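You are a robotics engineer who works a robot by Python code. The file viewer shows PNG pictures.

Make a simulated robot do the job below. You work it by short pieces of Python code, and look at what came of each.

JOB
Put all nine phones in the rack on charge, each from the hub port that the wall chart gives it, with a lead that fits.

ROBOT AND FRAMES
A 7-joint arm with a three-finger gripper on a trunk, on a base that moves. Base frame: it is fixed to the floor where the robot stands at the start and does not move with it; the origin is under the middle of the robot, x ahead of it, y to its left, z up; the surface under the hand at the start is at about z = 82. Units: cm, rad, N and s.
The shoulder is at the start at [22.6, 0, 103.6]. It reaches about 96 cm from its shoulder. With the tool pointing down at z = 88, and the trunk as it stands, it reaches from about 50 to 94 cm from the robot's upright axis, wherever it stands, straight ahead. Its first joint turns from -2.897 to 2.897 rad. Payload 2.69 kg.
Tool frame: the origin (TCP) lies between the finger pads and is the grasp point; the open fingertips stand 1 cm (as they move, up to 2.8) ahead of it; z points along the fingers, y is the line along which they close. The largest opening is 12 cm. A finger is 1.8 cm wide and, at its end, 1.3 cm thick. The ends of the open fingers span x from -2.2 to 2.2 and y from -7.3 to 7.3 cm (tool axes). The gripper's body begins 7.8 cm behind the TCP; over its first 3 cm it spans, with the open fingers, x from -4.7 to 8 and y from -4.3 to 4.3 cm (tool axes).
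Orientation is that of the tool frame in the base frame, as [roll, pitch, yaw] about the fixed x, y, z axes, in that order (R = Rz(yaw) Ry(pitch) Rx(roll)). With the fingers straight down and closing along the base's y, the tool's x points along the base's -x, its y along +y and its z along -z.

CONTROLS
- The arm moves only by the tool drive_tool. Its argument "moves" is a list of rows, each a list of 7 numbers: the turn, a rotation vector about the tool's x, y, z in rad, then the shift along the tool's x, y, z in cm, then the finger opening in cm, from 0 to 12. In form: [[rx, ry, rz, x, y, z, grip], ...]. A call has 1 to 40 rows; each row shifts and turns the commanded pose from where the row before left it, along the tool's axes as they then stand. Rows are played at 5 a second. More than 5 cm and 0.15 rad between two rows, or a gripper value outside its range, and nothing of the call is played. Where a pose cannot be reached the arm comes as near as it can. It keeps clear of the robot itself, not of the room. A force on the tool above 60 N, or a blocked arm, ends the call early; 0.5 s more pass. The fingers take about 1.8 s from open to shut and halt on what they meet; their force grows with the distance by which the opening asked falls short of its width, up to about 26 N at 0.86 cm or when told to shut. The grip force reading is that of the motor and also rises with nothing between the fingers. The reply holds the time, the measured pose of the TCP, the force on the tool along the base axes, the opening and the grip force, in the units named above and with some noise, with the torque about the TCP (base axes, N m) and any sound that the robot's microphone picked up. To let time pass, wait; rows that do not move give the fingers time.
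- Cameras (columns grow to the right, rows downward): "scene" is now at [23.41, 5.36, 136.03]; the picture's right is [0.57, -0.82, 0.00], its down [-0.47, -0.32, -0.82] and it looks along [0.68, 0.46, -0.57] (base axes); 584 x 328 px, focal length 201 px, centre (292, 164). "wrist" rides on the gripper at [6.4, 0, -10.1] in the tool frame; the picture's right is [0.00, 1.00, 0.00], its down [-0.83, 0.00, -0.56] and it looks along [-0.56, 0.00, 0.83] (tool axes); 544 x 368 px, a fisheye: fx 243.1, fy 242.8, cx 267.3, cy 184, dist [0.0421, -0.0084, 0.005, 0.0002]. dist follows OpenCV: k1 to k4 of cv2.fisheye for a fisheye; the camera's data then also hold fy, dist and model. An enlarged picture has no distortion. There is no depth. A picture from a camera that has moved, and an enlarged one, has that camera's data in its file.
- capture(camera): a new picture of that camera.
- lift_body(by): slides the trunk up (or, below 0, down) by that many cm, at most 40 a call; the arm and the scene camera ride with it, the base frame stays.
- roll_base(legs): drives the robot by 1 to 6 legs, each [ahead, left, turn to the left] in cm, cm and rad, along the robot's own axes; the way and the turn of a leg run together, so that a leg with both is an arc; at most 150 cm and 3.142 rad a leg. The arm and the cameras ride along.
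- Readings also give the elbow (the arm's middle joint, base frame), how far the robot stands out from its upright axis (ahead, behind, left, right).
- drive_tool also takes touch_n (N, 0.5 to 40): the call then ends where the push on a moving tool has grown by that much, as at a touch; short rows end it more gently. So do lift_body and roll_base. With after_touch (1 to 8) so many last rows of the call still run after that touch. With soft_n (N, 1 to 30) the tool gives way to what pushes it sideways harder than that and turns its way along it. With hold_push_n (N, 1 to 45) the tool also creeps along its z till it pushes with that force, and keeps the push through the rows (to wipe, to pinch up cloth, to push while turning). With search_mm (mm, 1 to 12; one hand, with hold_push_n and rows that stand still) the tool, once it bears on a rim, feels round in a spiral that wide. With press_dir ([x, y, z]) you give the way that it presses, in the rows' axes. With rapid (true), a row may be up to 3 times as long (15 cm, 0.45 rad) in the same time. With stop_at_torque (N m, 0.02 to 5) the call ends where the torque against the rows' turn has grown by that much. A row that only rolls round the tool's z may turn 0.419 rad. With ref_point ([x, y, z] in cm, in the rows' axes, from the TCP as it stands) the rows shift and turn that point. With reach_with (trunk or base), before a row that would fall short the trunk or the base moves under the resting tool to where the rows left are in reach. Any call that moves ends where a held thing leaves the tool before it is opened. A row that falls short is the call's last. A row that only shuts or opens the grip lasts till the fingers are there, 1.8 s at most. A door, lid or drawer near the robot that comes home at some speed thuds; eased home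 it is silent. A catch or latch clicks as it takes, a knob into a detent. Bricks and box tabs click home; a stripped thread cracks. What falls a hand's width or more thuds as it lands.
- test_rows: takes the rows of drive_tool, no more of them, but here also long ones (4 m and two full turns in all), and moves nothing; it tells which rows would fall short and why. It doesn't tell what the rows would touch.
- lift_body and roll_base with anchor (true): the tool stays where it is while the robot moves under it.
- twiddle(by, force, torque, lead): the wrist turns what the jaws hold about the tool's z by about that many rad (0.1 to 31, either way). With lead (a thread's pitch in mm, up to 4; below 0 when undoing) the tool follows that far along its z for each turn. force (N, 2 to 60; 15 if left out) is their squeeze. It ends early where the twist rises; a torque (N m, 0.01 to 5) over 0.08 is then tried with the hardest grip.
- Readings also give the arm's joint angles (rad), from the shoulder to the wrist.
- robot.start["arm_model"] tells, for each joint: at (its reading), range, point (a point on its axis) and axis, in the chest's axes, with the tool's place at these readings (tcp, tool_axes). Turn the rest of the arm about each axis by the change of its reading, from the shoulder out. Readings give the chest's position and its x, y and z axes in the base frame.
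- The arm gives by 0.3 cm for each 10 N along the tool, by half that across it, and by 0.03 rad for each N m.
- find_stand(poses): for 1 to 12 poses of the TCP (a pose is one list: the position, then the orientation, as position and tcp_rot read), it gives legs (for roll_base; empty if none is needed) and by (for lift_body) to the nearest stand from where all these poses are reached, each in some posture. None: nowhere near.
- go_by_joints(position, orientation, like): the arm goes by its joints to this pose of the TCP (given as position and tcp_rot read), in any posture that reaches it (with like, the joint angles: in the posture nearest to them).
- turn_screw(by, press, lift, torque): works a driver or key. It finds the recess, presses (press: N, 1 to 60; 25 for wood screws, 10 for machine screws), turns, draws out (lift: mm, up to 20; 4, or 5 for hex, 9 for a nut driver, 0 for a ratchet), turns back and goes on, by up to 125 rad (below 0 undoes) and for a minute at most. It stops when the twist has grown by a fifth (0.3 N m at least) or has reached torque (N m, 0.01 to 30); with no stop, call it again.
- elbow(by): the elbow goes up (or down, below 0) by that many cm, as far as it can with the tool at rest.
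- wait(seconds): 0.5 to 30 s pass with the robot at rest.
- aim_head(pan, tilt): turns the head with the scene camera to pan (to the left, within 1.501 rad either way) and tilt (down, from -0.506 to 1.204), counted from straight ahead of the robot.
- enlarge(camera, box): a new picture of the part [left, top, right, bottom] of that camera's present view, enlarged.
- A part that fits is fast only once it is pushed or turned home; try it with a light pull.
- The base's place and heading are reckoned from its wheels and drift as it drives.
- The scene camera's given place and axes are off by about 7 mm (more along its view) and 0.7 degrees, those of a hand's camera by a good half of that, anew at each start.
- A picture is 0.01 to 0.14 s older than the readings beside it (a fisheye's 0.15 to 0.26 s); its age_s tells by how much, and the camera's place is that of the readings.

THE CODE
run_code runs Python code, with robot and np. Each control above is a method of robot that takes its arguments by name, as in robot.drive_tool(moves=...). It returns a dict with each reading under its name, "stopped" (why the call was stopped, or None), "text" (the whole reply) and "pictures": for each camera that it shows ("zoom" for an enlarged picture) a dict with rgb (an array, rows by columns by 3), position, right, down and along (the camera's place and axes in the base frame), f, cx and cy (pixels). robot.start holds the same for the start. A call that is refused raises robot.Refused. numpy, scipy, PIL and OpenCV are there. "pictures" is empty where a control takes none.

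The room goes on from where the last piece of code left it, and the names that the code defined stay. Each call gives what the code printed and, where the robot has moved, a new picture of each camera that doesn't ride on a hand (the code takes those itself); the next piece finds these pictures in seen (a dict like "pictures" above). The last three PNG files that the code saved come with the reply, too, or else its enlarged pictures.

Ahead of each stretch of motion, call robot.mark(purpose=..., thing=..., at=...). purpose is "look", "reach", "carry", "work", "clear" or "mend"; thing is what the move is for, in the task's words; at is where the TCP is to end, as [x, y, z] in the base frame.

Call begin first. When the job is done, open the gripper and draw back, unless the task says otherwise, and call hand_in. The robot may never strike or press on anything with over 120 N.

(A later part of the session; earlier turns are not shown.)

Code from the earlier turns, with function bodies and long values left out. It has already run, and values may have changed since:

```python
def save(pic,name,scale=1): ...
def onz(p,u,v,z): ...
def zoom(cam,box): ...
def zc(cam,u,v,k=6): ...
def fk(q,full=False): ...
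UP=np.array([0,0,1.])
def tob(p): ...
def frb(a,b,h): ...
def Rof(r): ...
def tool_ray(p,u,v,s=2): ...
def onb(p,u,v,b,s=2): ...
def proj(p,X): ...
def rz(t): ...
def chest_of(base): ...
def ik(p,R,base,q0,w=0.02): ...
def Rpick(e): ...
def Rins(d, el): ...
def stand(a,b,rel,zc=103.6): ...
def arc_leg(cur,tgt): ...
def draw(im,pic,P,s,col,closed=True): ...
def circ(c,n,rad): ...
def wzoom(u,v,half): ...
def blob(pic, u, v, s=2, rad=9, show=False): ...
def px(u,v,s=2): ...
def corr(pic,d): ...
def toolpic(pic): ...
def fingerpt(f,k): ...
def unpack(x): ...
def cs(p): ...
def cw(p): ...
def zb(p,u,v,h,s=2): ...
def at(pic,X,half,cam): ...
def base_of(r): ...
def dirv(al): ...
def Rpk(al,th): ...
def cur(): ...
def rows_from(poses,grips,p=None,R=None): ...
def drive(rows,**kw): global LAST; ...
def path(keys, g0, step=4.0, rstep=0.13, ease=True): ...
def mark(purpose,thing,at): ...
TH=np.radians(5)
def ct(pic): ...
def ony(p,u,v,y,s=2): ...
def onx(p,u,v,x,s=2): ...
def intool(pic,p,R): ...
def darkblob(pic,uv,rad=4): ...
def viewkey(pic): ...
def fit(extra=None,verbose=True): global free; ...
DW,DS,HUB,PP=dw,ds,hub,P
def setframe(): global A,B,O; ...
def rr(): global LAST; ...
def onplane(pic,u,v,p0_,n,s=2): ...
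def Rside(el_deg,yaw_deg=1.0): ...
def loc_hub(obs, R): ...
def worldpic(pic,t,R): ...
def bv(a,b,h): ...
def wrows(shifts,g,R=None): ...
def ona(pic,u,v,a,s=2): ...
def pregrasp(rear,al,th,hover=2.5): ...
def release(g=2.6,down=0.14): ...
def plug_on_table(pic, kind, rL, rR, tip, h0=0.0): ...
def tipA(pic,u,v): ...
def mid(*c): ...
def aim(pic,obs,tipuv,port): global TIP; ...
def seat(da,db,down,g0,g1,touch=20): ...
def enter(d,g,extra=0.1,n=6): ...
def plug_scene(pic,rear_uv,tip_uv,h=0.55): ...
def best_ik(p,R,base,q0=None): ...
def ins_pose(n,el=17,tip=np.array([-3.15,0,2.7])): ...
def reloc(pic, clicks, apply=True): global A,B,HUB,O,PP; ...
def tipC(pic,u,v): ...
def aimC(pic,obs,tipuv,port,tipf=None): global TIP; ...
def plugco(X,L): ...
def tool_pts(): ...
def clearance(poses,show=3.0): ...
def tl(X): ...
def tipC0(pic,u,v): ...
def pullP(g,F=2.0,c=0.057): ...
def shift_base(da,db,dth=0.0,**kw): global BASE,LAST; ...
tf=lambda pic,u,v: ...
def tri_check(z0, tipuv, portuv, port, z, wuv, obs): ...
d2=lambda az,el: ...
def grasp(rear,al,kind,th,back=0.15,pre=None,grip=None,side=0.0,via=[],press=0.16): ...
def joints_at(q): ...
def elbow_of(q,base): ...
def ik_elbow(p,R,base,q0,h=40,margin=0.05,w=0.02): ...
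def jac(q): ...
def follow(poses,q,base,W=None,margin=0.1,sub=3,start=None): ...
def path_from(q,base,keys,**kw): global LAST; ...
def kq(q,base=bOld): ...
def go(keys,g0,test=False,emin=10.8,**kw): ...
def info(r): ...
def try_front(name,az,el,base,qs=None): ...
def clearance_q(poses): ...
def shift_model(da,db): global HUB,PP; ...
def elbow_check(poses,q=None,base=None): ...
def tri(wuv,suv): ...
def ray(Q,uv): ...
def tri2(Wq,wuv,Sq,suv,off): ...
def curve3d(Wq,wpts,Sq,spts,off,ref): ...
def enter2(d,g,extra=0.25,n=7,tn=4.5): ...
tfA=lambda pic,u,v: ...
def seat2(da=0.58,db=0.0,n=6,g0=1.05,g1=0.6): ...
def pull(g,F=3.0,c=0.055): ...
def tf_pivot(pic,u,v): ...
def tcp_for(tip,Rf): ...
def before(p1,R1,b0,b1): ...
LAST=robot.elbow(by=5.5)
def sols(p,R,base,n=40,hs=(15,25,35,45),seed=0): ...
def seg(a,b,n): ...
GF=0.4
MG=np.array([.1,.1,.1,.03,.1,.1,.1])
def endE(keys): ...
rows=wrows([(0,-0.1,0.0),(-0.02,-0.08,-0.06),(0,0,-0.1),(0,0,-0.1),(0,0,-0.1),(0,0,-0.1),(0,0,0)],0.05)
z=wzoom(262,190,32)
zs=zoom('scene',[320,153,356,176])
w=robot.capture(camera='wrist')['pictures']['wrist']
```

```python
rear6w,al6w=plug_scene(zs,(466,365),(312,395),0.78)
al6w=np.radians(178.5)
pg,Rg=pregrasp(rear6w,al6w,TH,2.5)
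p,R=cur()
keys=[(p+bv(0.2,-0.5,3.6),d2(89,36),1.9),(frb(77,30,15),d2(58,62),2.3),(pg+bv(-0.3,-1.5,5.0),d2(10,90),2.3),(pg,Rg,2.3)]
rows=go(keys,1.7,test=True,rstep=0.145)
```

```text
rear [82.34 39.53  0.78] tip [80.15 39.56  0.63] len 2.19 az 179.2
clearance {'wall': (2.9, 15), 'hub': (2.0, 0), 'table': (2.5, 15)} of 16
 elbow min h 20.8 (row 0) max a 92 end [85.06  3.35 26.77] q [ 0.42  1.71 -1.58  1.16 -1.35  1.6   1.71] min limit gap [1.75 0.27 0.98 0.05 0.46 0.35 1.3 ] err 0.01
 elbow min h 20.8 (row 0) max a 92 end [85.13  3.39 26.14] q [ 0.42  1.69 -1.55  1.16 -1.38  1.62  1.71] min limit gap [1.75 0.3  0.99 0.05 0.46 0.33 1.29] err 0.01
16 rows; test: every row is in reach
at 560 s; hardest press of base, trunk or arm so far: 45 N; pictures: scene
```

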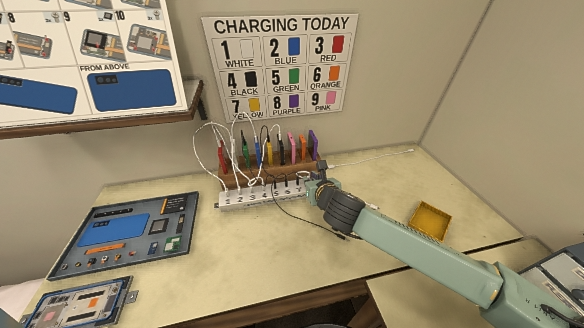

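```python
keys[0]=(p+bv(0.2,-1.0,3.4),d2(89,38),1.9)
mark('reach','big plug of the last white lead',pg-2.5*UP)
go(keys,1.7,rstep=0.145,emin=16); rr()
z=wzoom(262,160,45); save(z,'b.png',2)
zs=zoom('scene',[280,160,390,225]); save(zs,'a.png',2)
```

```text
clearance {'wall': (2.9, 15), 'hub': (1.9, 0), 'table': (2.5, 15)} of 16
 elbow min h 21.3 (row 0) max a 92 end [85.03  3.34 27.  ] q [ 0.42  1.72 -1.6   1.16 -1.34  1.6   1.7 ] min limit gap [1.75 0.26 0.97 0.05 0.49 0.36 1.3 ] err 0.01
 elbow min h 21.3 (row 0) max a 92 end [85.13  3.39 26.13] q [ 0.42  1.69 -1.55  1.16 -1.38  1.62  1.71] min limit gap [1.75 0.3  1.   0.05 0.49 0.33 1.29] err 0.01
16 rows; test: every row is in reach
t 563.6 stopped None | tcp [82.57 39.68  5.39] z [-0.09 -0.   -1.  ] x [ 1.   -0.03 -0.09] F [-0.21  0.34 -0.2 ] open 2.27 gf 0.1 q [ 0.41  1.73 -1.61  1.16 -1.32  1.59  1.7 ] elbow [85.06  3.43 27.45]
at 564 s; hardest press of base, trunk or arm so far: 45 N; pictures: scene, b.png, a.png
```

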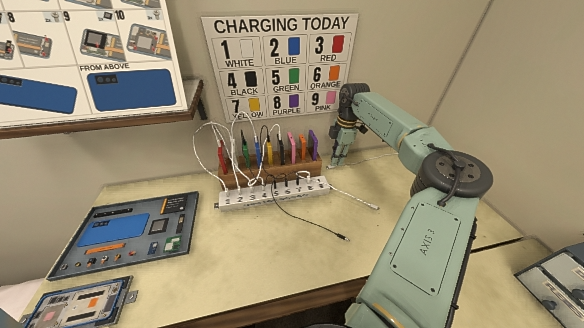

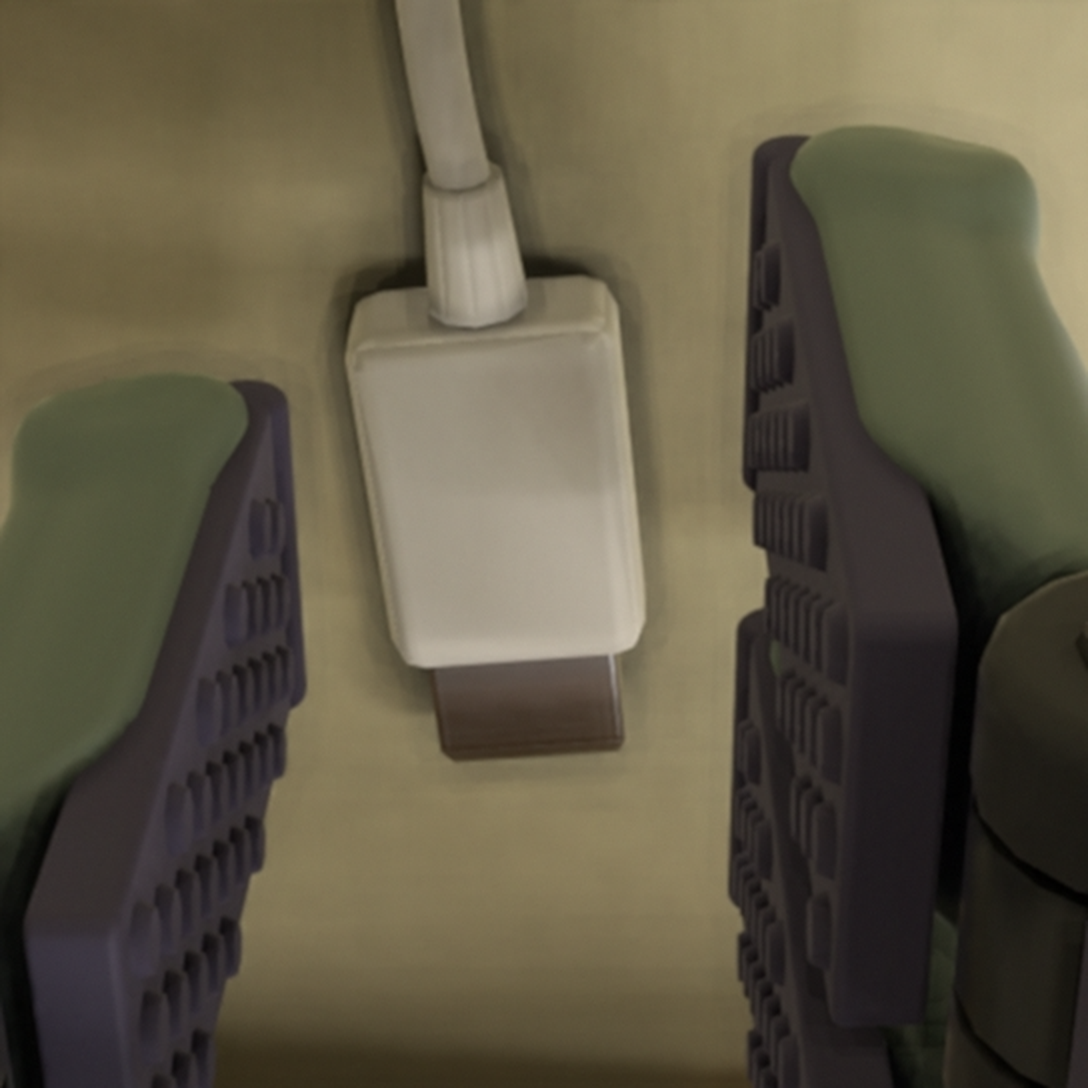

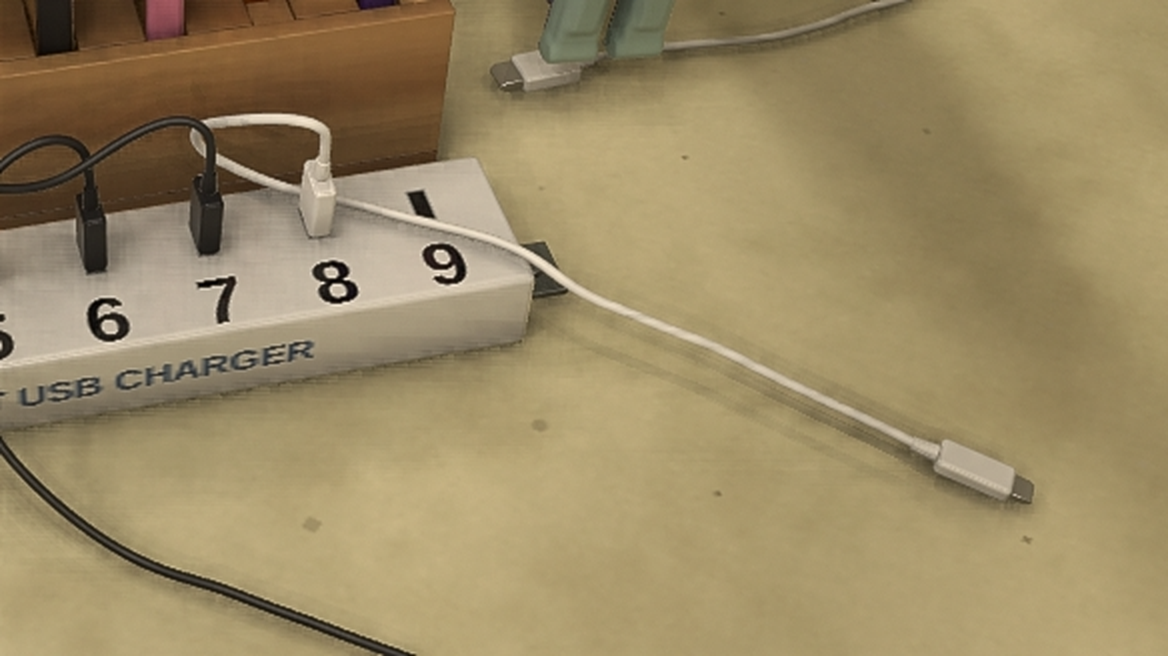

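```python
rearW,alW=plug_on_table(z,'A',(346,356),(621,335),(535,754))
TH3=np.radians(2.5)
r=grasp(rearW,alW,'A',TH3,back=0.05,pre=2.3,grip=1.05,press=0.16); info(LAST)
z=wzoom(262,180,50); save(z,'b.png',2)
Sq=cs(zs)
print([np.round(zb(Sq,*uv,3.56)[:2],2) for uv in [(340,200),(380,212),(420,222),(470,234),(510,247)]],zb(Sq,417,191,3.41))
print(zb(Sq,942,455,0.6),zb(Sq,1031,490,0.4))
```

```text
width 1.57 length 3.17 rear [82.48 39.92  0.  ] azimuth -176.8 in tool [ 0.39 -0.27  5.4 ]
t 567.7 stopped None | tcp [82.64 39.92  2.92] z [-0.04  0.   -1.  ] x [ 1.    0.05 -0.04] F [-0.2  -0.82  2.4 ] open 1.61 gf 14.1 q [ 0.4   1.71 -1.65  1.18 -1.37  1.55  1.65] elbow [84.95  3.62 26.37]
    ['mean force: [-0.48, -0.76, 2.39]', 'a touch in row 8; it went on from row 12']
t 568.2 stopped None | tcp [82.64 39.92  2.92] z [-0.04  0.   -1.  ] x [ 1.    0.05 -0.04] F [ 0.31 -1.1   2.7 ] open 1.61 gf 13.8 q [ 0.4   1.71 -1.65  1.18 -1.37  1.55  1.65] elbow [84.95  3.62 26.37]
    ['mean force: [-0.2, -0.55, 2.6]']
[array([70.45, 31.62]), array([71.61, 30.79]), array([72.77, 30.05]), array([74.22, 29.17]), array([75.32, 28.33])] [73.19 31.6   3.41]
[86.87 19.41  0.6 ] [89.04 17.7   0.4 ]
at 568 s; hardest press of base, trunk or arm so far: 45 N; pictures: scene, b.png
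```

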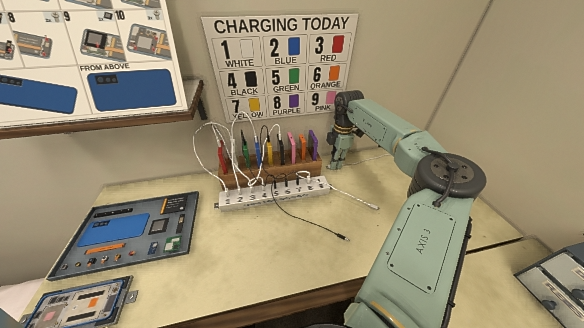

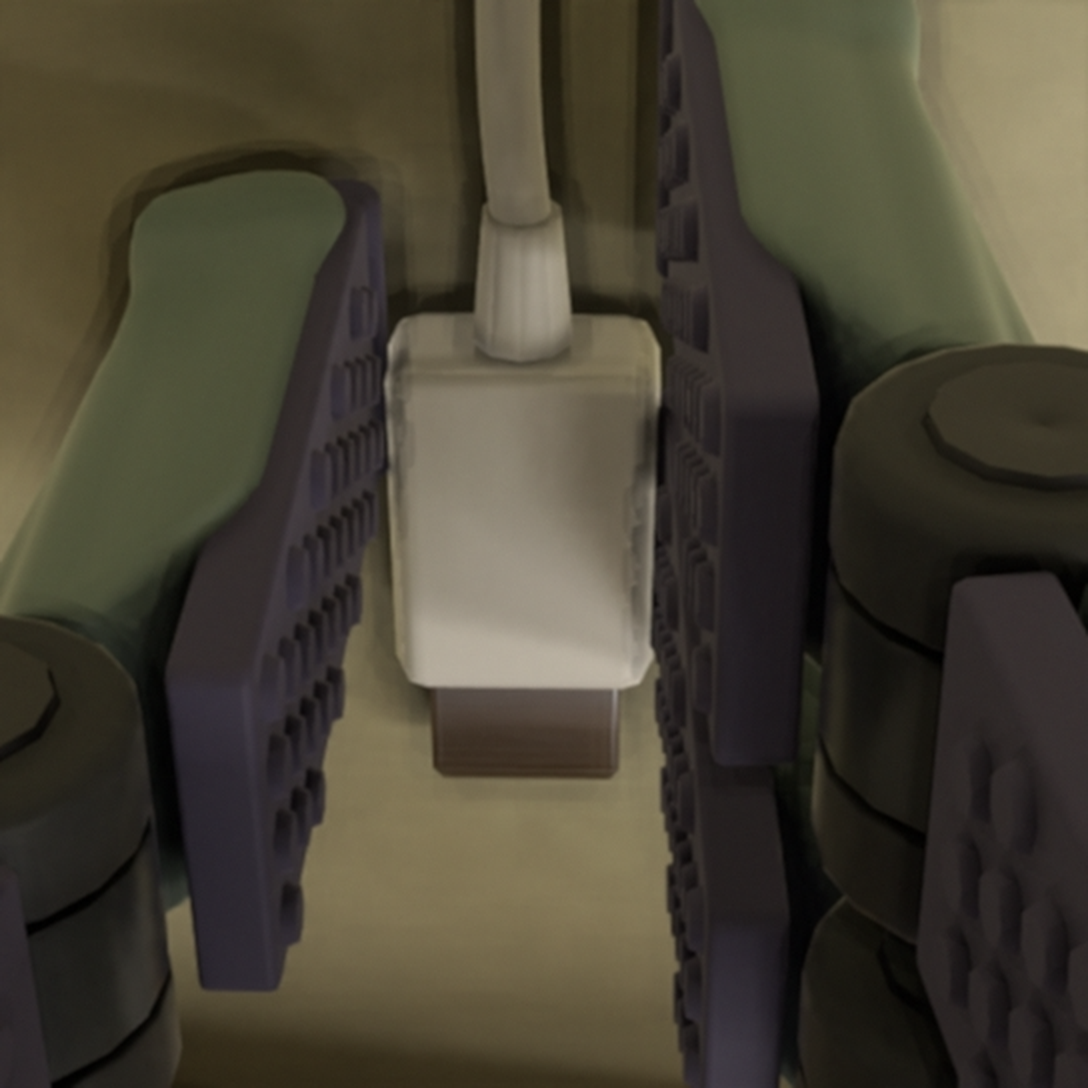

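```python
TIP=onz(ct(z),*px(526,775),2.62)+np.array([-0.01,0,0.12]); print(TIP)
p,R=cur(); G=1.05
Rf=Rside(15,0.3)
hov=PP['h9']+1.2*UP-Rf@TIP; print(tob(hov))
keys=[(p+bv(0.6,-0.6,4.0),d2(12,88),G),(frb(85.5,33,15.5),d2(65,72),G),(frb(83.5,28.5,17),d2(125,54),G),(frb(78.5,29,13.5),d2(168,28),G),(hov+bv(0.6,-0.5,1.5),d2(178,17),G),(hov,Rf,G)]
rows=go(keys,G,step=2.4,rstep=0.1,test=True)
```

```text
[-3.17 -0.02  2.74]
[74.92 31.01  8.38]
clearance {'wall': (2.6, 0), 'rack': (2.5, 36), 'hub': (2.1, 36), 'table': (1.3, 0)} of 37
 elbow min h 8.6 (row 36) max a 92 end [86.3  -2.95  8.59] q [ 0.59  1.15 -1.1   1.15 -0.8   1.85 -1.41] min limit gap [1.86 0.29 0.92 0.77 1.39 0.16 1.39] err 0.01
 elbow min h 8.5 (row 36) max a 92 end [86.25 -2.92  8.51] q [ 0.58  1.15 -1.09  1.15 -0.8   1.85 -1.41] min limit gap [1.87 0.3  0.92 0.77 1.38 0.15 1.39] err 0.01
37 rows; test: every row is in reach
at 568 s; hardest press of base, trunk or arm so far: 45 N; pictures: scene
```

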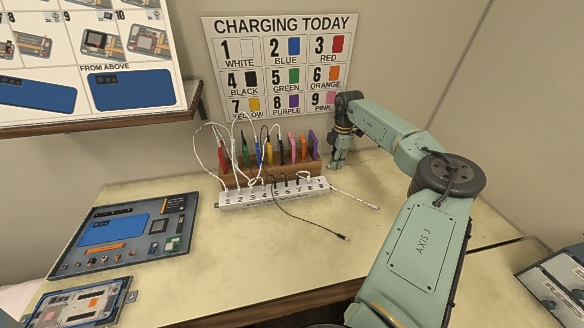

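```python
q0=np.array(LAST['joint angles']); bN=base_of(LAST)
def endE2(keys,fin):
    P,_=path(keys,G,step=2.4,rstep=0.1); n=len(P); P=P+[fin]
    out=[]
    for MG_ in (MG,np.array([.3,.3,.3,.03,.15,.15,.15])):
        o=follow(P,q0,bN,margin=MG_); E=np.array([x[1] for x in o]); out.append(round(E[:,2].min(),1))
    return n,out,np.round(o[-1][0],2)
fin=(hov+bv(0.6,0,-2.2),Rf)
for (a1_,e1),(a2_,e2),(a3_,e3) in [((65,72),(125,54),(168,28)),((80,90),(160,80),(178,45)),((80,100),(165,85),(180,50)),((90,105),(180,85),(190,45)),((90,110),(190,85),(200,45))]:
  for hh in (0,6):
    kk=[(p+bv(0.6,-0.6,4.0),d2(12,92),G),(frb(85.5,33,13+hh),d2(a1_,e1),G),(frb(83.5,28.5,14+hh),d2(a2_,e2),G),(frb(78.5,29,13+hh/2),d2(a3_,e3),G),(hov+bv(0.6,-0.5,1.5),d2(180,19),G),(hov,Rf,G)]
    print((a1_,e1),(a2_,e2),(a3_,e3),hh,*endE2(kk,fin))
```

```text
(65, 72) (125, 54) (168, 28) 0 37 [np.float64(8.3), np.float64(8.5)] [ 0.59  1.16 -1.15  1.11 -0.79  1.85 -1.48]
(65, 72) (125, 54) (168, 28) 6 37 [np.float64(7.5), np.float64(8.4)] [ 0.59  1.15 -1.14  1.11 -0.8   1.85 -1.48]
(80, 90) (160, 80) (178, 45) 0 42 [np.float64(8.3), np.float64(8.3)] [ 0.59  1.15 -1.14  1.11 -0.8   1.86 -1.47]
(80, 90) (160, 80) (178, 45) 6 42 [np.float64(7.7), np.float64(8.4)] [ 0.59  1.15 -1.14  1.11 -0.8   1.85 -1.48]
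(80, 100) (165, 85) (180, 50) 0 44 [np.float64(8.3), np.float64(8.7)] [ 0.59  1.16 -1.16  1.11 -0.78  1.85 -1.49]
(80, 100) (165, 85) (180, 50) 6 44 [np.float64(9.1), np.float64(8.8)] [ 0.6   1.17 -1.17  1.11 -0.77  1.84 -1.49]
(90, 105) (180, 85) (190, 45) 0 47 [np.float64(10.8), np.float64(12.6)] [ 0.64  1.3  -1.41  1.11 -0.58  1.76 -1.6 ]
(90, 105) (180, 85) (190, 45) 6 47 [np.float64(12.1), np.float64(14.2)] [ 0.64  1.35 -1.5   1.11 -0.5   1.73 -1.65]
(90, 110) (190, 85) (200, 45) 0 50 [np.float64(16.0), np.float64(19.1)] [ 0.63  1.52 -1.76  1.11 -0.25  1.67 -1.8 ]
(90, 110) (190, 85) (200, 45) 6 49 [np.float64(18.5), np.float64(19.2)] [ 0.63  1.52 -1.76  1.11 -0.25  1.67 -1.8 ]
at 568 s; hardest press of base, trunk or arm so far: 45 N; pictures: none, as the robot has not moved
```

```python
mark('carry','big plug of the last white lead to hub port 9',hov)
drive(wrows([(0,0,0.4),(0,0,0.6),(0,0,0)],G))
LAST=robot.elbow(by=11); info(LAST); rr()
z1=wzoom(262,180,50); save(z1,'b.png',1)
p,R=cur()
keys=[(p+bv(0.6,-0.6,3.5),d2(12,88),G),(frb(85.5,33,15.5),d2(65,74),G),(frb(83.5,28.5,17),d2(125,58),G),(frb(78.5,29,13.5),d2(170,31),G),(hov+bv(0.6,-0.5,1.5),d2(179,18),G),(hov,Rf,G)]
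rows=go(keys,G,step=2.4,rstep=0.1,test=True)
```

```text
t 569.0 stopped None | tcp [82.78 39.89  3.87] z [-0.04  0.   -1.  ] x [ 1.    0.05 -0.04] F [ 0.36 -0.02  0.1 ] open 1.61 gf 14.1 q [ 0.4   1.72 -1.64  1.18 -1.36  1.56  1.65] elbow [84.54  3.66 27.  ]
t 570.4 stopped None | tcp [82.77 39.88  3.87] z [-0.04  0.   -1.  ] x [ 1.    0.05 -0.04] F [-0.07 -0.27 -0.7 ] open 1.61 gf 13.6 q [ 0.22  2.11 -2.35  1.18 -0.67  1.21  1.43] elbow [78.65  5.6  37.72]
clearance {'wall': (2.8, 0), 'rack': (2.5, 36), 'hub': (2.1, 36), 'table': (2.2, 0)} of 37
 elbow min h 11.1 (row 36) max a 92 end [87.49 -3.67 11.11] q [ 0.62  1.24 -1.26  1.15 -0.67  1.79 -1.49] min limit gap [1.84 0.06 0.28 0.8  1.65 0.22 1.51] err 0.01
 elbow min h 11.1 (row 36) max a 92 end [87.49 -3.67 11.11] q [ 0.62  1.24 -1.26  1.15 -0.67  1.79 -1.49] min limit gap [1.84 0.06 0.28 0.8  1.65 0.22 1.51] err 0.01
37 rows; test: every row is in reach
at 571 s; hardest press of base, trunk or arm so far: 45 N; pictures: scene, b.png
```

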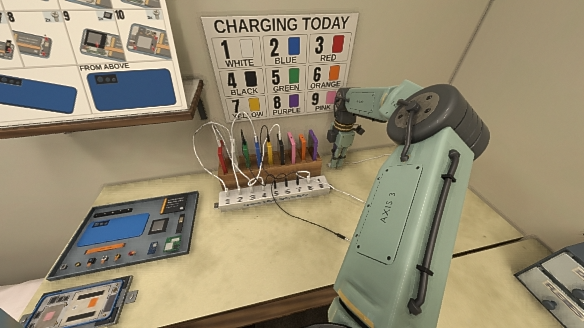

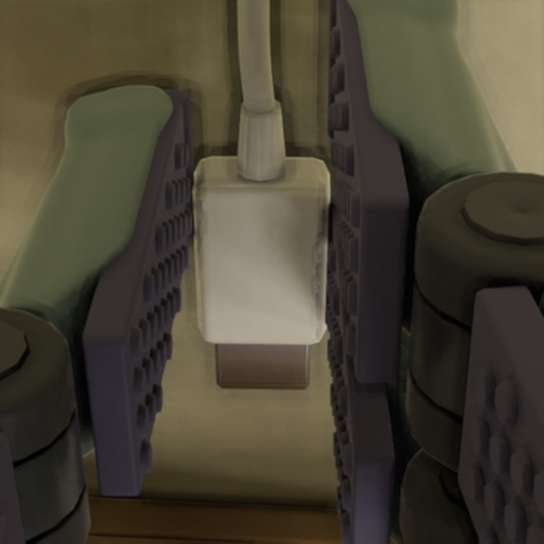

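```python
q0=np.array(LAST['joint angles'])
res=[]
for (a1_,e1),(a2_,e2),(a3_,e3) in [((65,72),(125,54),(168,28)),((80,85),(150,70),(178,40)),((80,90),(160,80),(178,45)),((85,90),(170,80),(186,45)),((90,92),(180,80),(190,45)),((90,90),(180,70),(192,40)),((90,100),(180,85),(190,45))]:
  for hh in (-3,0,4):
    kk=[(p+bv(0.6,-0.6,3.0),d2(12,90),G),(frb(85.5,33,12+hh),d2(a1_,e1),G),(frb(83.5,28.5,13+hh),d2(a2_,e2),G),(frb(78.5,29,13+hh/2),d2(a3_,e3),G),(hov+bv(0.6,-0.5,1.5),d2(180,19),G),(hov,Rf,G)]
    print((a1_,e1),(a2_,e2),(a3_,e3),hh,*endE2(kk,fin))
```

```text
(65, 72) (125, 54) (168, 28) -3 37 [np.float64(11.4), np.float64(11.4)] [ 0.63  1.26 -1.34  1.11 -0.64  1.78 -1.56]
(65, 72) (125, 54) (168, 28) 0 37 [np.float64(10.9), np.float64(10.9)] [ 0.62  1.24 -1.3   1.11 -0.67  1.79 -1.55]
(65, 72) (125, 54) (168, 28) 4 37 [np.float64(10.1), np.float64(10.1)] [ 0.61  1.21 -1.26  1.11 -0.71  1.81 -1.52]
(80, 85) (150, 70) (178, 40) -3 40 [np.float64(13.2), np.float64(13.2)] [ 0.64  1.32 -1.44  1.11 -0.55  1.75 -1.62]
(80, 85) (150, 70) (178, 40) 0 40 [np.float64(12.5), np.float64(12.5)] [ 0.64  1.3  -1.4   1.11 -0.58  1.76 -1.6 ]
(80, 85) (150, 70) (178, 40) 4 40 [np.float64(11.6), np.float64(11.6)] [ 0.63  1.27 -1.35  1.11 -0.63  1.78 -1.57]
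(80, 90) (160, 80) (178, 45) -3 42 [np.float64(14.0), np.float64(14.0)] [ 0.64  1.35 -1.48  1.11 -0.51  1.73 -1.64]
(80, 90) (160, 80) (178, 45) 0 42 [np.float64(13.2), np.float64(13.2)] [ 0.64  1.32 -1.44  1.11 -0.54  1.75 -1.62]
(80, 90) (160, 80) (178, 45) 4 42 [np.float64(12.2), np.float64(12.2)] [ 0.63  1.29 -1.39  1.11 -0.59  1.76 -1.59]
(85, 90) (170, 80) (186, 45) -3 44 [np.float64(14.4), np.float64(14.4)] [ 0.64  1.36 -1.51  1.11 -0.49  1.73 -1.65]
(85, 90) (170, 80) (186, 45) 0 44 [np.float64(13.7), np.float64(13.7)] [ 0.64  1.34 -1.47  1.11 -0.52  1.74 -1.63]
(85, 90) (170, 80) (186, 45) 4 44 [np.float64(12.7), np.float64(12.7)] [ 0.64  1.3  -1.41  1.11 -0.57  1.76 -1.6 ]
(90, 92) (180, 80) (190, 45) -3 45 [np.float64(14.9), np.float64(14.9)] [ 0.64  1.38 -1.53  1.11 -0.46  1.72 -1.67]
(90, 92) (180, 80) (190, 45) 0 45 [np.float64(14.2), np.float64(14.2)] [ 0.64  1.35 -1.5   1.11 -0.5   1.73 -1.65]
(90, 92) (180, 80) (190, 45) 4 45 [np.float64(13.2), np.float64(13.7)] [ 0.64  1.34 -1.47  1.11 -0.52  1.74 -1.63]
(90, 90) (180, 70) (192, 40) -3 44 [np.float64(14.5), np.float64(14.5)] [ 0.64  1.36 -1.51  1.11 -0.48  1.72 -1.65]
(90, 90) (180, 70) (192, 40) 0 44 [np.float64(13.8), np.float64(15.0)] [ 0.64  1.38 -1.54  1.11 -0.46  1.72 -1.67]
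(90, 90) (180, 70) (192, 40) 4 44 [np.float64(13.6), np.float64(16.5)] [ 0.64  1.43 -1.62  1.11 -0.38  1.7  -1.72]
(90, 100) (180, 85) (190, 45) -3 46 [np.float64(15.1), np.float64(14.9)] [ 0.64  1.38 -1.54  1.11 -0.46  1.72 -1.67]
(90, 100) (180, 85) (190, 45) 0 46 [np.float64(14.7), np.float64(14.7)] [ 0.64  1.37 -1.53  1.11 -0.47  1.72 -1.66]
(90, 100) (180, 85) (190, 45) 4 46 [np.float64(14.0), np.float64(14.0)] [ 0.64  1.35 -1.48  1.11 -0.51  1.73 -1.64]
at 571 s; hardest press of base, trunk or arm so far: 45 N; pictures: none, as the robot has not moved
```

```python
keys=[(p+bv(0.6,-0.6,3.0),d2(12,90),G),(frb(85.5,33,11),d2(80,88),G),(frb(83.5,28.5,12),d2(155,75),G),(frb(78.5,29,12.5),d2(178,43),G),(hov+bv(0.5,-0.3,1.8),d2(180,21),G)]
go(keys,G,step=2.4,rstep=0.11,emin=15); rr()
w=robot.capture(camera='wrist')['pictures']['wrist']; save(w,'c.png',2)
zs=zoom('scene',[285,135,425,225]); save(zs,'a.png',2)
```

```text
clearance {'wall': (2.8, 0), 'rack': (2.8, 35), 'table': (2.3, 0)} of 36
 elbow min h 16.6 (row 35) max a 90 end [89.13 -4.45 16.6 ] q [ 0.66  1.41 -1.42  1.19 -0.56  1.72 -1.55] min limit gap [2.03 0.06 0.28 0.99 1.84 0.28 1.45] err 0.01
 elbow min h 16.6 (row 35) max a 90 end [89.13 -4.45 16.6 ] q [ 0.66  1.41 -1.42  1.19 -0.56  1.72 -1.55] min limit gap [2.03 0.06 0.28 0.99 1.84 0.28 1.45] err 0.01
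36 rows; test: every row is in reach
t 578.7 stopped None | tcp [75.55 30.84 10.24] z [-0.93 -0.   -0.36] x [-0.36 -0.    0.93] F [1.11 0.09 0.1 ] open 1.63 gf 14.0 q [ 0.63  1.31 -1.26  1.18 -0.7   1.79 -1.46] elbow [88.25 -3.69 13.57]
at 579 s; hardest press of base, trunk or arm so far: 45 N; pictures: scene, c.png, a.png
```

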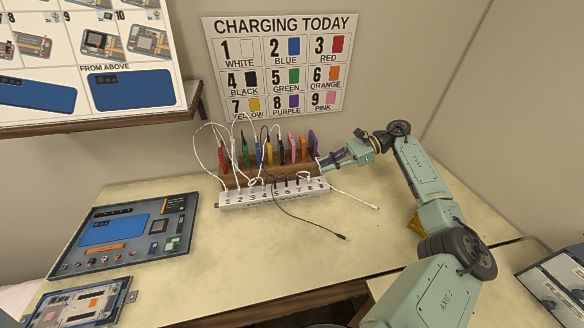

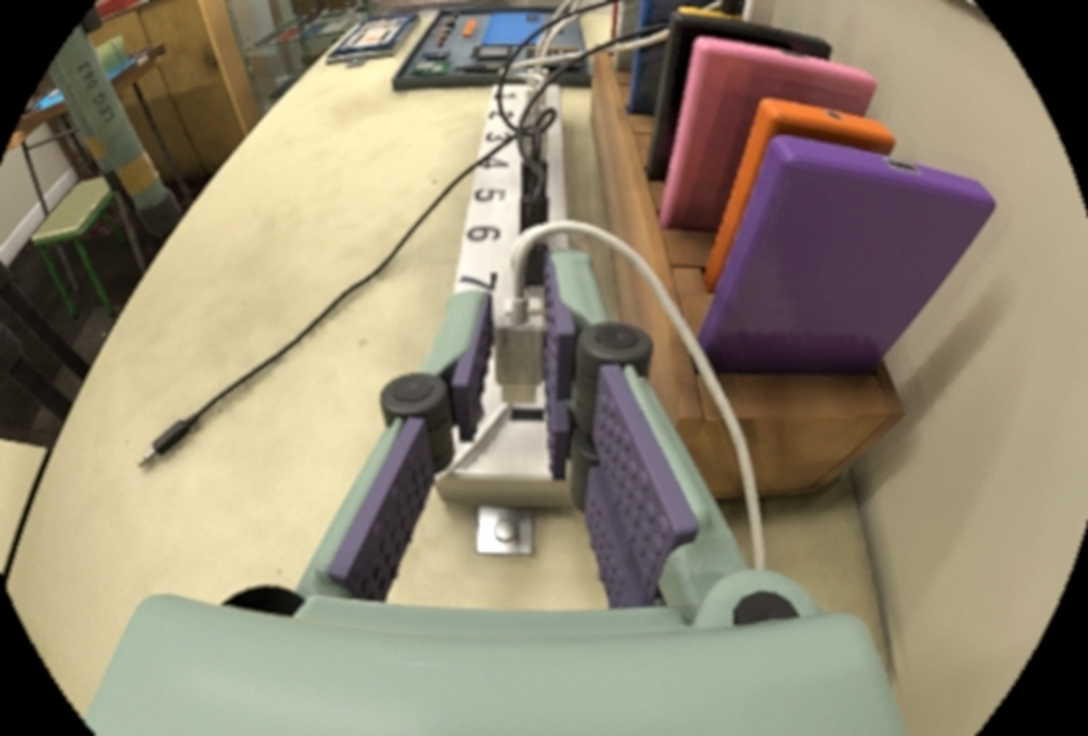

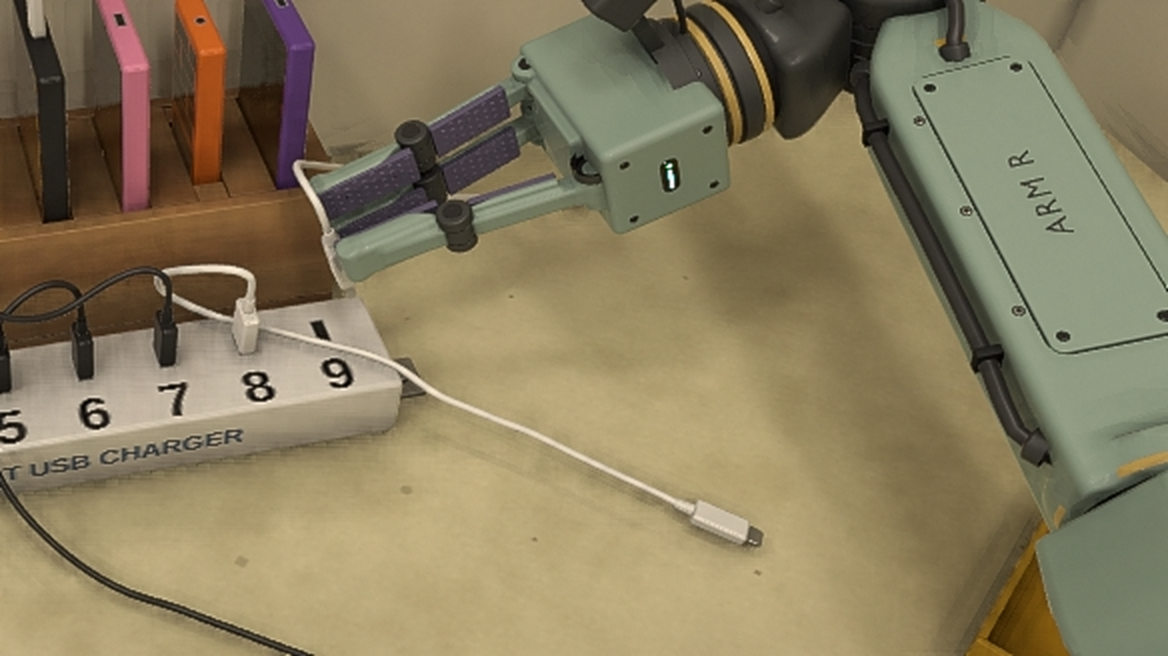

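```python
LAST=robot.elbow(by=6); info(LAST)
go([(hov,Rf,G)],G,step=1.0,rstep=0.05,emin=14); rr()
z=wzoom(262,200,45); save(z,'b.png',2)
zq=zoom('wrist',[215,180,310,275]); save(zq,'a.png',2)
```

```text
t 580.2 stopped None | tcp [75.55 30.83 10.26] z [-0.93 -0.   -0.36] x [-0.36 -0.    0.93] F [-0.41  0.69  0.4 ] open 1.63 gf 13.7 q [ 0.66  1.53 -1.6   1.18 -0.4   1.68 -1.66] elbow [89.94 -4.46 20.27]
clearance {'rack': (2.5, 2), 'hub': (2.1, 2)} of 3
 elbow min h 17.6 (row 2) max a 89 end [89.24 -4.16 17.59] q [ 0.65  1.46 -1.61  1.15 -0.36  1.68 -1.68] min limit gap [2.2  0.66 0.96 1.12 2.48 0.33 1.32] err 0.01
 elbow min h 17.6 (row 2) max a 89 end [89.24 -4.16 17.59] q [ 0.65  1.46 -1.61  1.15 -0.36  1.68 -1.68] min limit gap [2.2  0.66 0.96 1.12 2.48 0.33 1.32] err 0.01
3 rows; test: every row is in reach
t 581.3 stopped None | tcp [74.81 31.01  8.35] z [-0.97  0.01 -0.26] x [-0.26  0.01  0.97] F [-0.65 -0.28 -0.1 ] open 1.63 gf 13.9 q [ 0.65  1.45 -1.6   1.15 -0.37  1.68 -1.67] elbow [89.24 -4.43 17.48]
at 582 s; hardest press of base, trunk or arm so far: 45 N; pictures: scene, b.png, a.png
```

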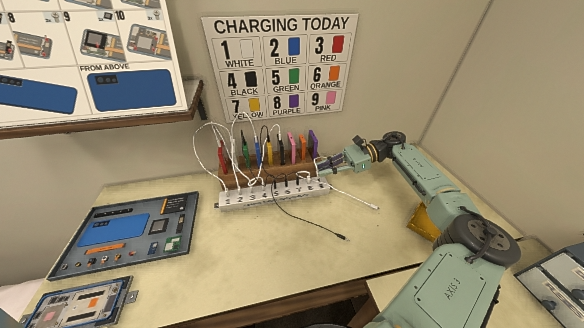

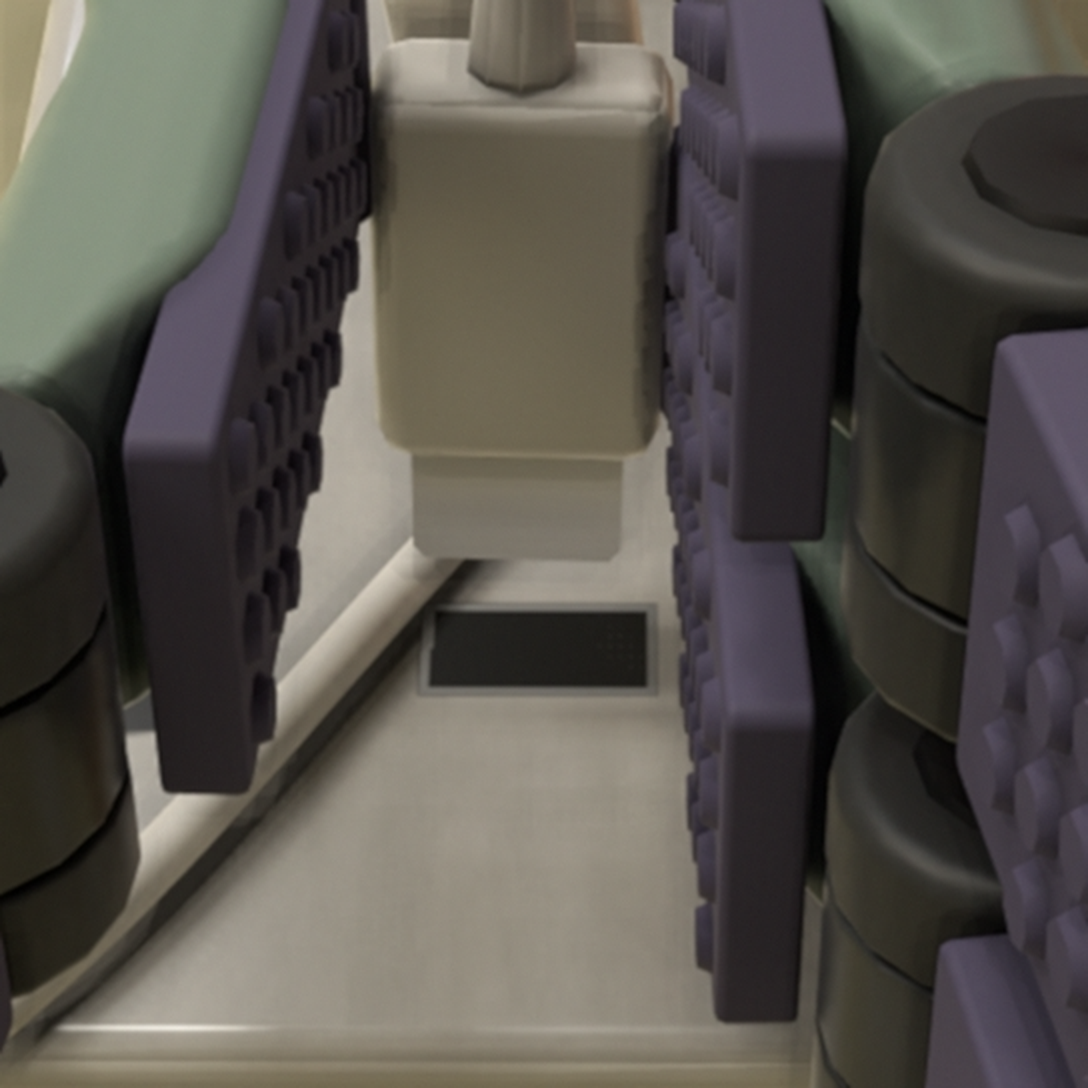

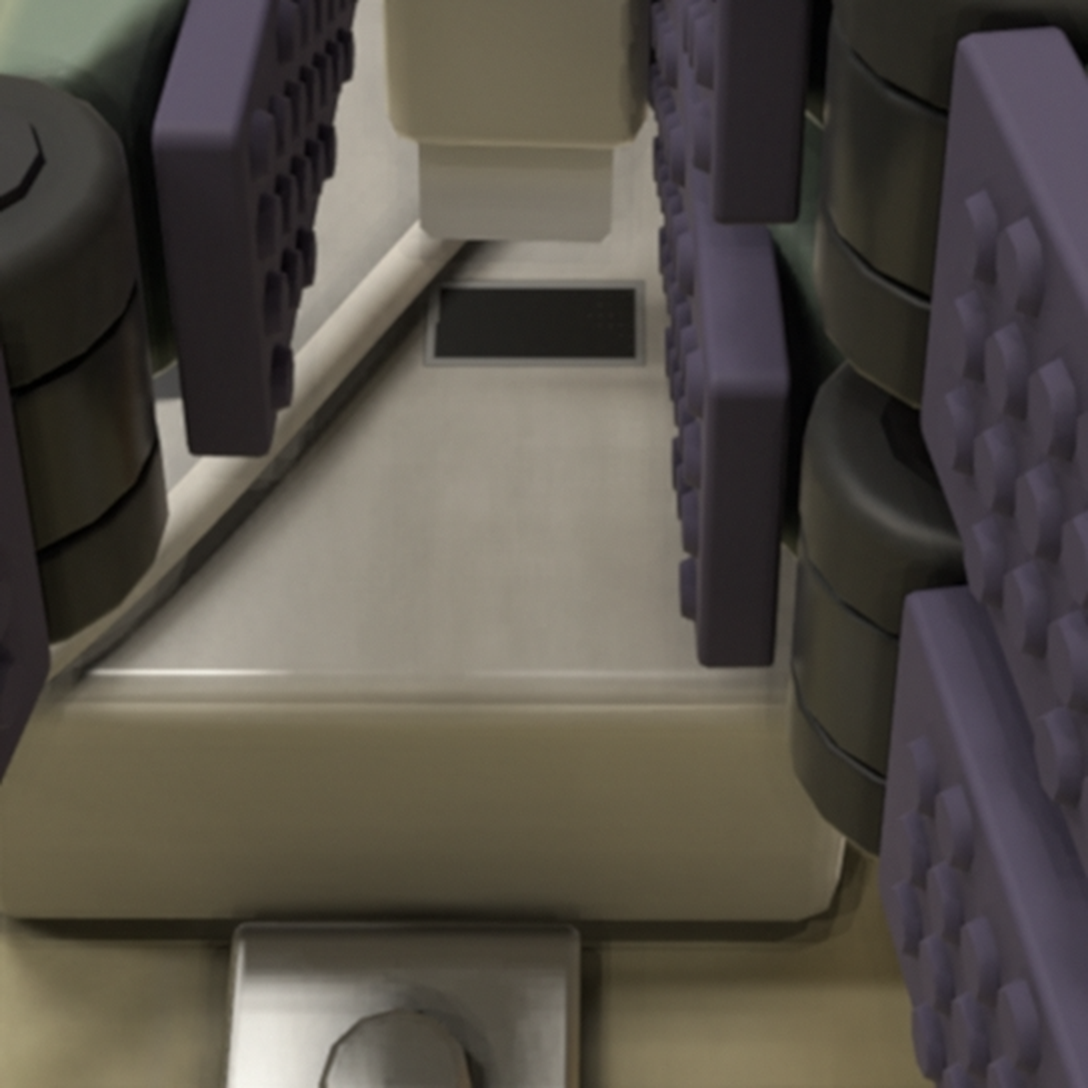

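```python
p,R=cur(); Wq=worldpic(z,p,R)
P9=zb(Wq,539,648,3.41); TIP=onz(ct(z),*px(517,559),2.62)+np.array([-0.01,0,0.12]); tip=tob(p+R@TIP); print(P9,tip,TIP)
print('cable',[np.round(zb(Wq,*uv,3.6)-P9,2) for uv in [(425,570),(360,627),(280,715)]])
d=P9+np.array([-0.6,0.55,0])-tip; print(d)
mark('work','ease the lead off hub port 9',p+bv(d[0],d[1]-1.1,d[2]))
rows=wrows([(d[0]*0.6,d[1]*0.6,-0.25),(d[0]*0.4,d[1]*0.4,-0.3),(0,0,-0.2)]+[(0,0,-0.1)]*8+[(0,-0.1,-0.05),(0,-0.35,0),(0,-0.4,0),(0,-0.25,0),(0,0,0)],G)
drive(rows,touch_n=1.8,after_touch=5); rr(); info(LAST)
z=wzoom(262,200,35); save(z,'b.png',2)
```

```text
[72.94 31.02  3.41] [73.01 30.92  4.52] [-3.2  -0.06  2.74]
cable [array([-0.45, -0.7 ,  0.19]), array([-0.02, -1.08,  0.19]), array([ 0.61, -1.51,  0.19])]
[-0.67  0.65 -1.11]
t 585.1 stopped None | tcp [74.22 30.61  7.62] z [-0.97 -0.   -0.26] x [-0.26  0.    0.97] F [1.15 0.22 1.  ] open 1.63 gf 13.8 q [ 0.67  1.44 -1.6   1.19 -0.39  1.66 -1.67] elbow [89.43 -4.52 16.9 ]
    ['a touch in row 8; it went on from row 12']
t 585.6 stopped None | tcp [74.22 30.61  7.64] z [-0.97 -0.   -0.26] x [-0.26  0.    0.97] F [0.2  0.82 1.4 ] open 1.63 gf 13.9 q [ 0.67  1.44 -1.6   1.19 -0.39  1.66 -1.67] elbow [89.43 -4.52 16.9 ]
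    ['mean force: [0.36, 0.09, 1.23]']
at 586 s; hardest press of base, trunk or arm so far: 45 N; pictures: scene, b.png
```

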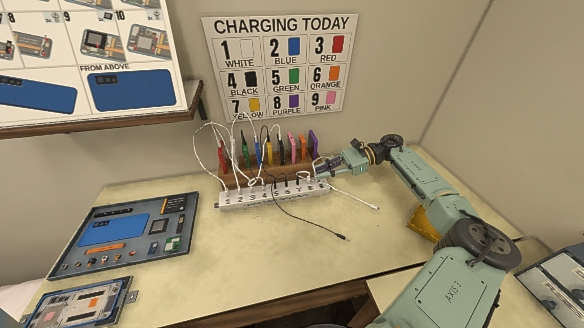

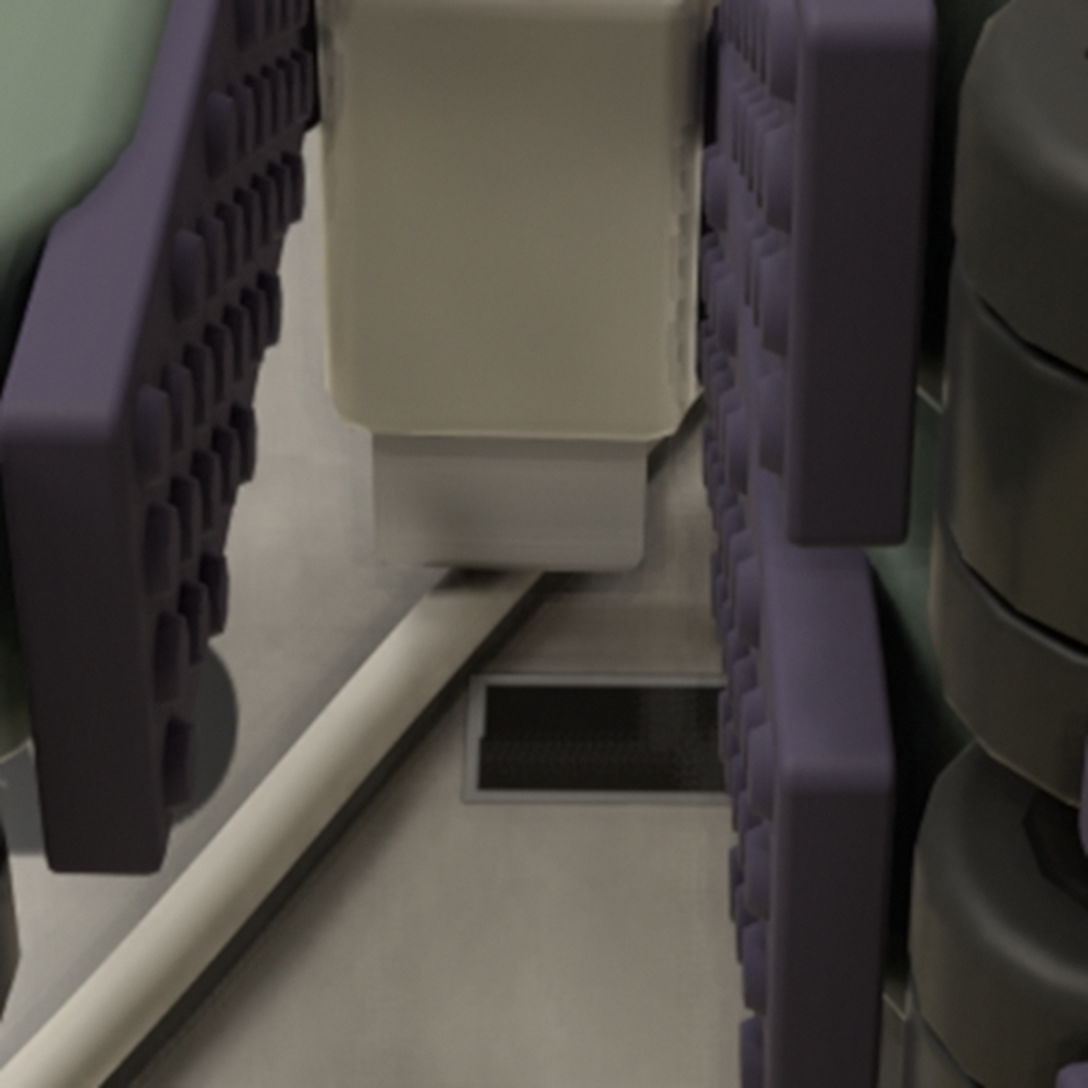

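```python
rows=wrows([(0.1,0.1,0.12),(0.32,0.45,0.0),(0.2,0.3,-0.05)]+[(0,0,-0.1)]*7+[(0,-0.08,-0.05),(0,-0.3,0),(0,-0.3,0),(0,-0.15,0),(0,0,0)],G)
drive(rows,touch_n=1.8,after_touch=5); rr(); info(LAST)
z=wzoom(262,200,35); save(z,'b.png',2)
```

```text
t 588.9 stopped None | tcp [74.6  30.59  7.5 ] z [-0.97 -0.   -0.26] x [-0.26  0.    0.97] F [-0.19  0.12  0.3 ] open 1.63 gf 13.5 q [ 0.67  1.43 -1.59  1.17 -0.39  1.68 -1.67] elbow [89.21 -4.62 17.09]
    ['a touch in row 9; it went on from row 11']
t 589.4 stopped None | tcp [74.59 30.59  7.51] z [-0.97 -0.   -0.26] x [-0.26  0.    0.97] F [-0.09 -0.63  0.3 ] open 1.63 gf 13.1 q [ 0.67  1.43 -1.59  1.17 -0.39  1.68 -1.67] elbow [89.28 -4.34 16.85]
    ['mean force: [0.4, -0.28, -0.11]']
at 589 s; hardest press of base, trunk or arm so far: 45 N; pictures: scene, b.png
```

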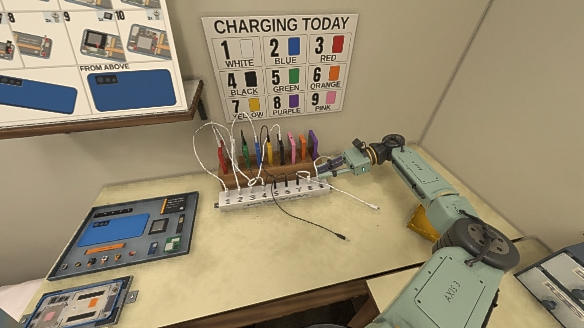

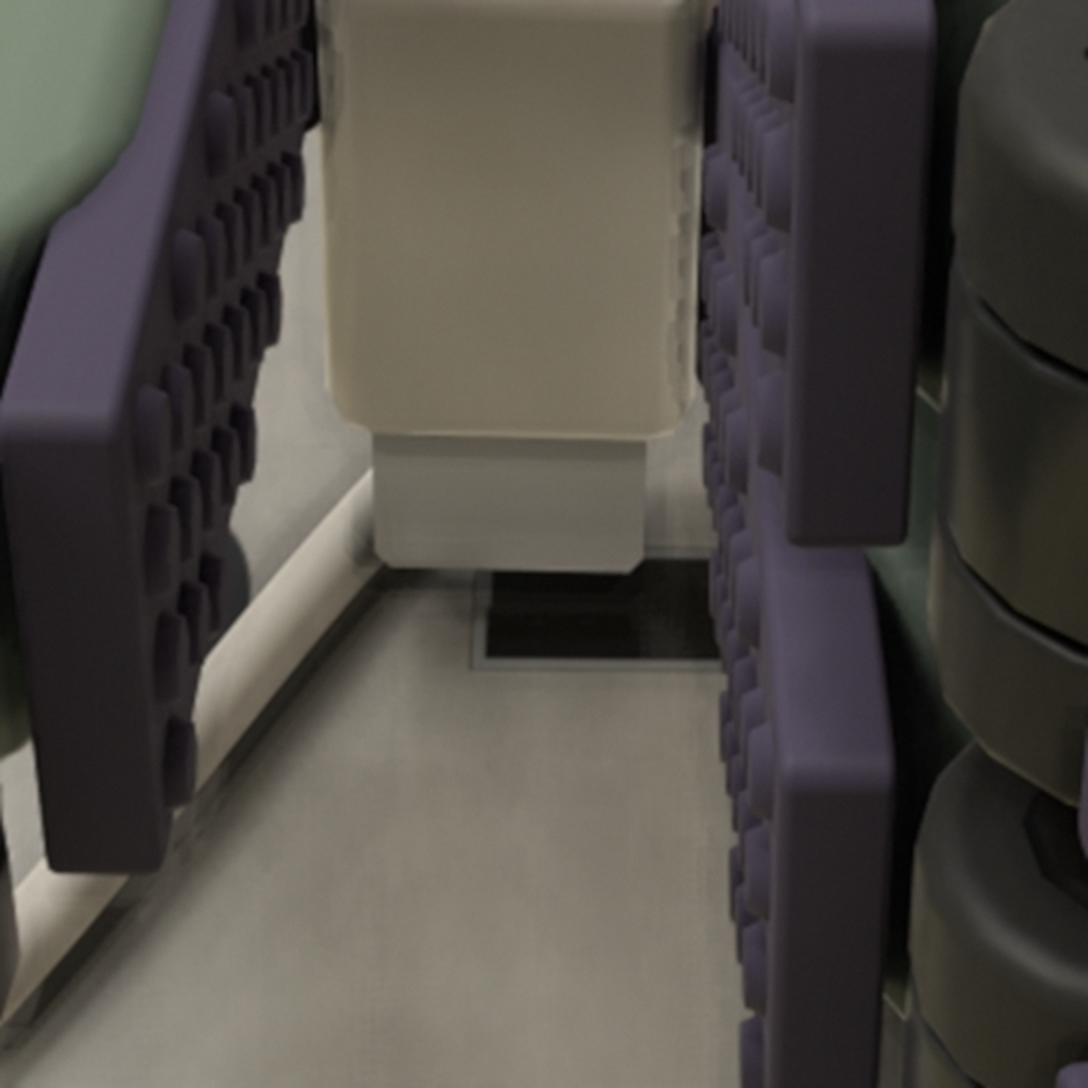

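```python
p,R=cur(); mark('work','white lead plug into hub port 9',p+bv(0.95,0.55,-1.1))
drive(wrows([(0.05,0.1,0.12),(0.17,0.27,0.0),(0.13,0.185,0),(0,0,0)],G)); rr(); info(LAST)
z=wzoom(262,200,30); save(z,'b.png',2)
```

```text
t 590.4 stopped None | tcp [75.04 31.09  7.75] z [-0.97 -0.   -0.26] x [-0.26  0.    0.97] F [ 0.05 -0.09 -0.7 ] open 1.63 gf 13.7 q [ 0.64  1.44 -1.59  1.13 -0.39  1.7  -1.68] elbow [89.08 -3.66 16.84]
t 590.9 stopped None | tcp [75.04 31.09  7.73] z [-0.97 -0.   -0.26] x [-0.26  0.    0.97] F [-0.05  0.09  0.  ] open 1.63 gf 13.7 q [ 0.64  1.44 -1.59  1.13 -0.39  1.7  -1.68] elbow [89.08 -3.66 16.84]
    ['mean force: [-0.1, -0.04, -0.11]']
at 591 s; hardest press of base, trunk or arm so far: 45 N; pictures: scene, b.png
```

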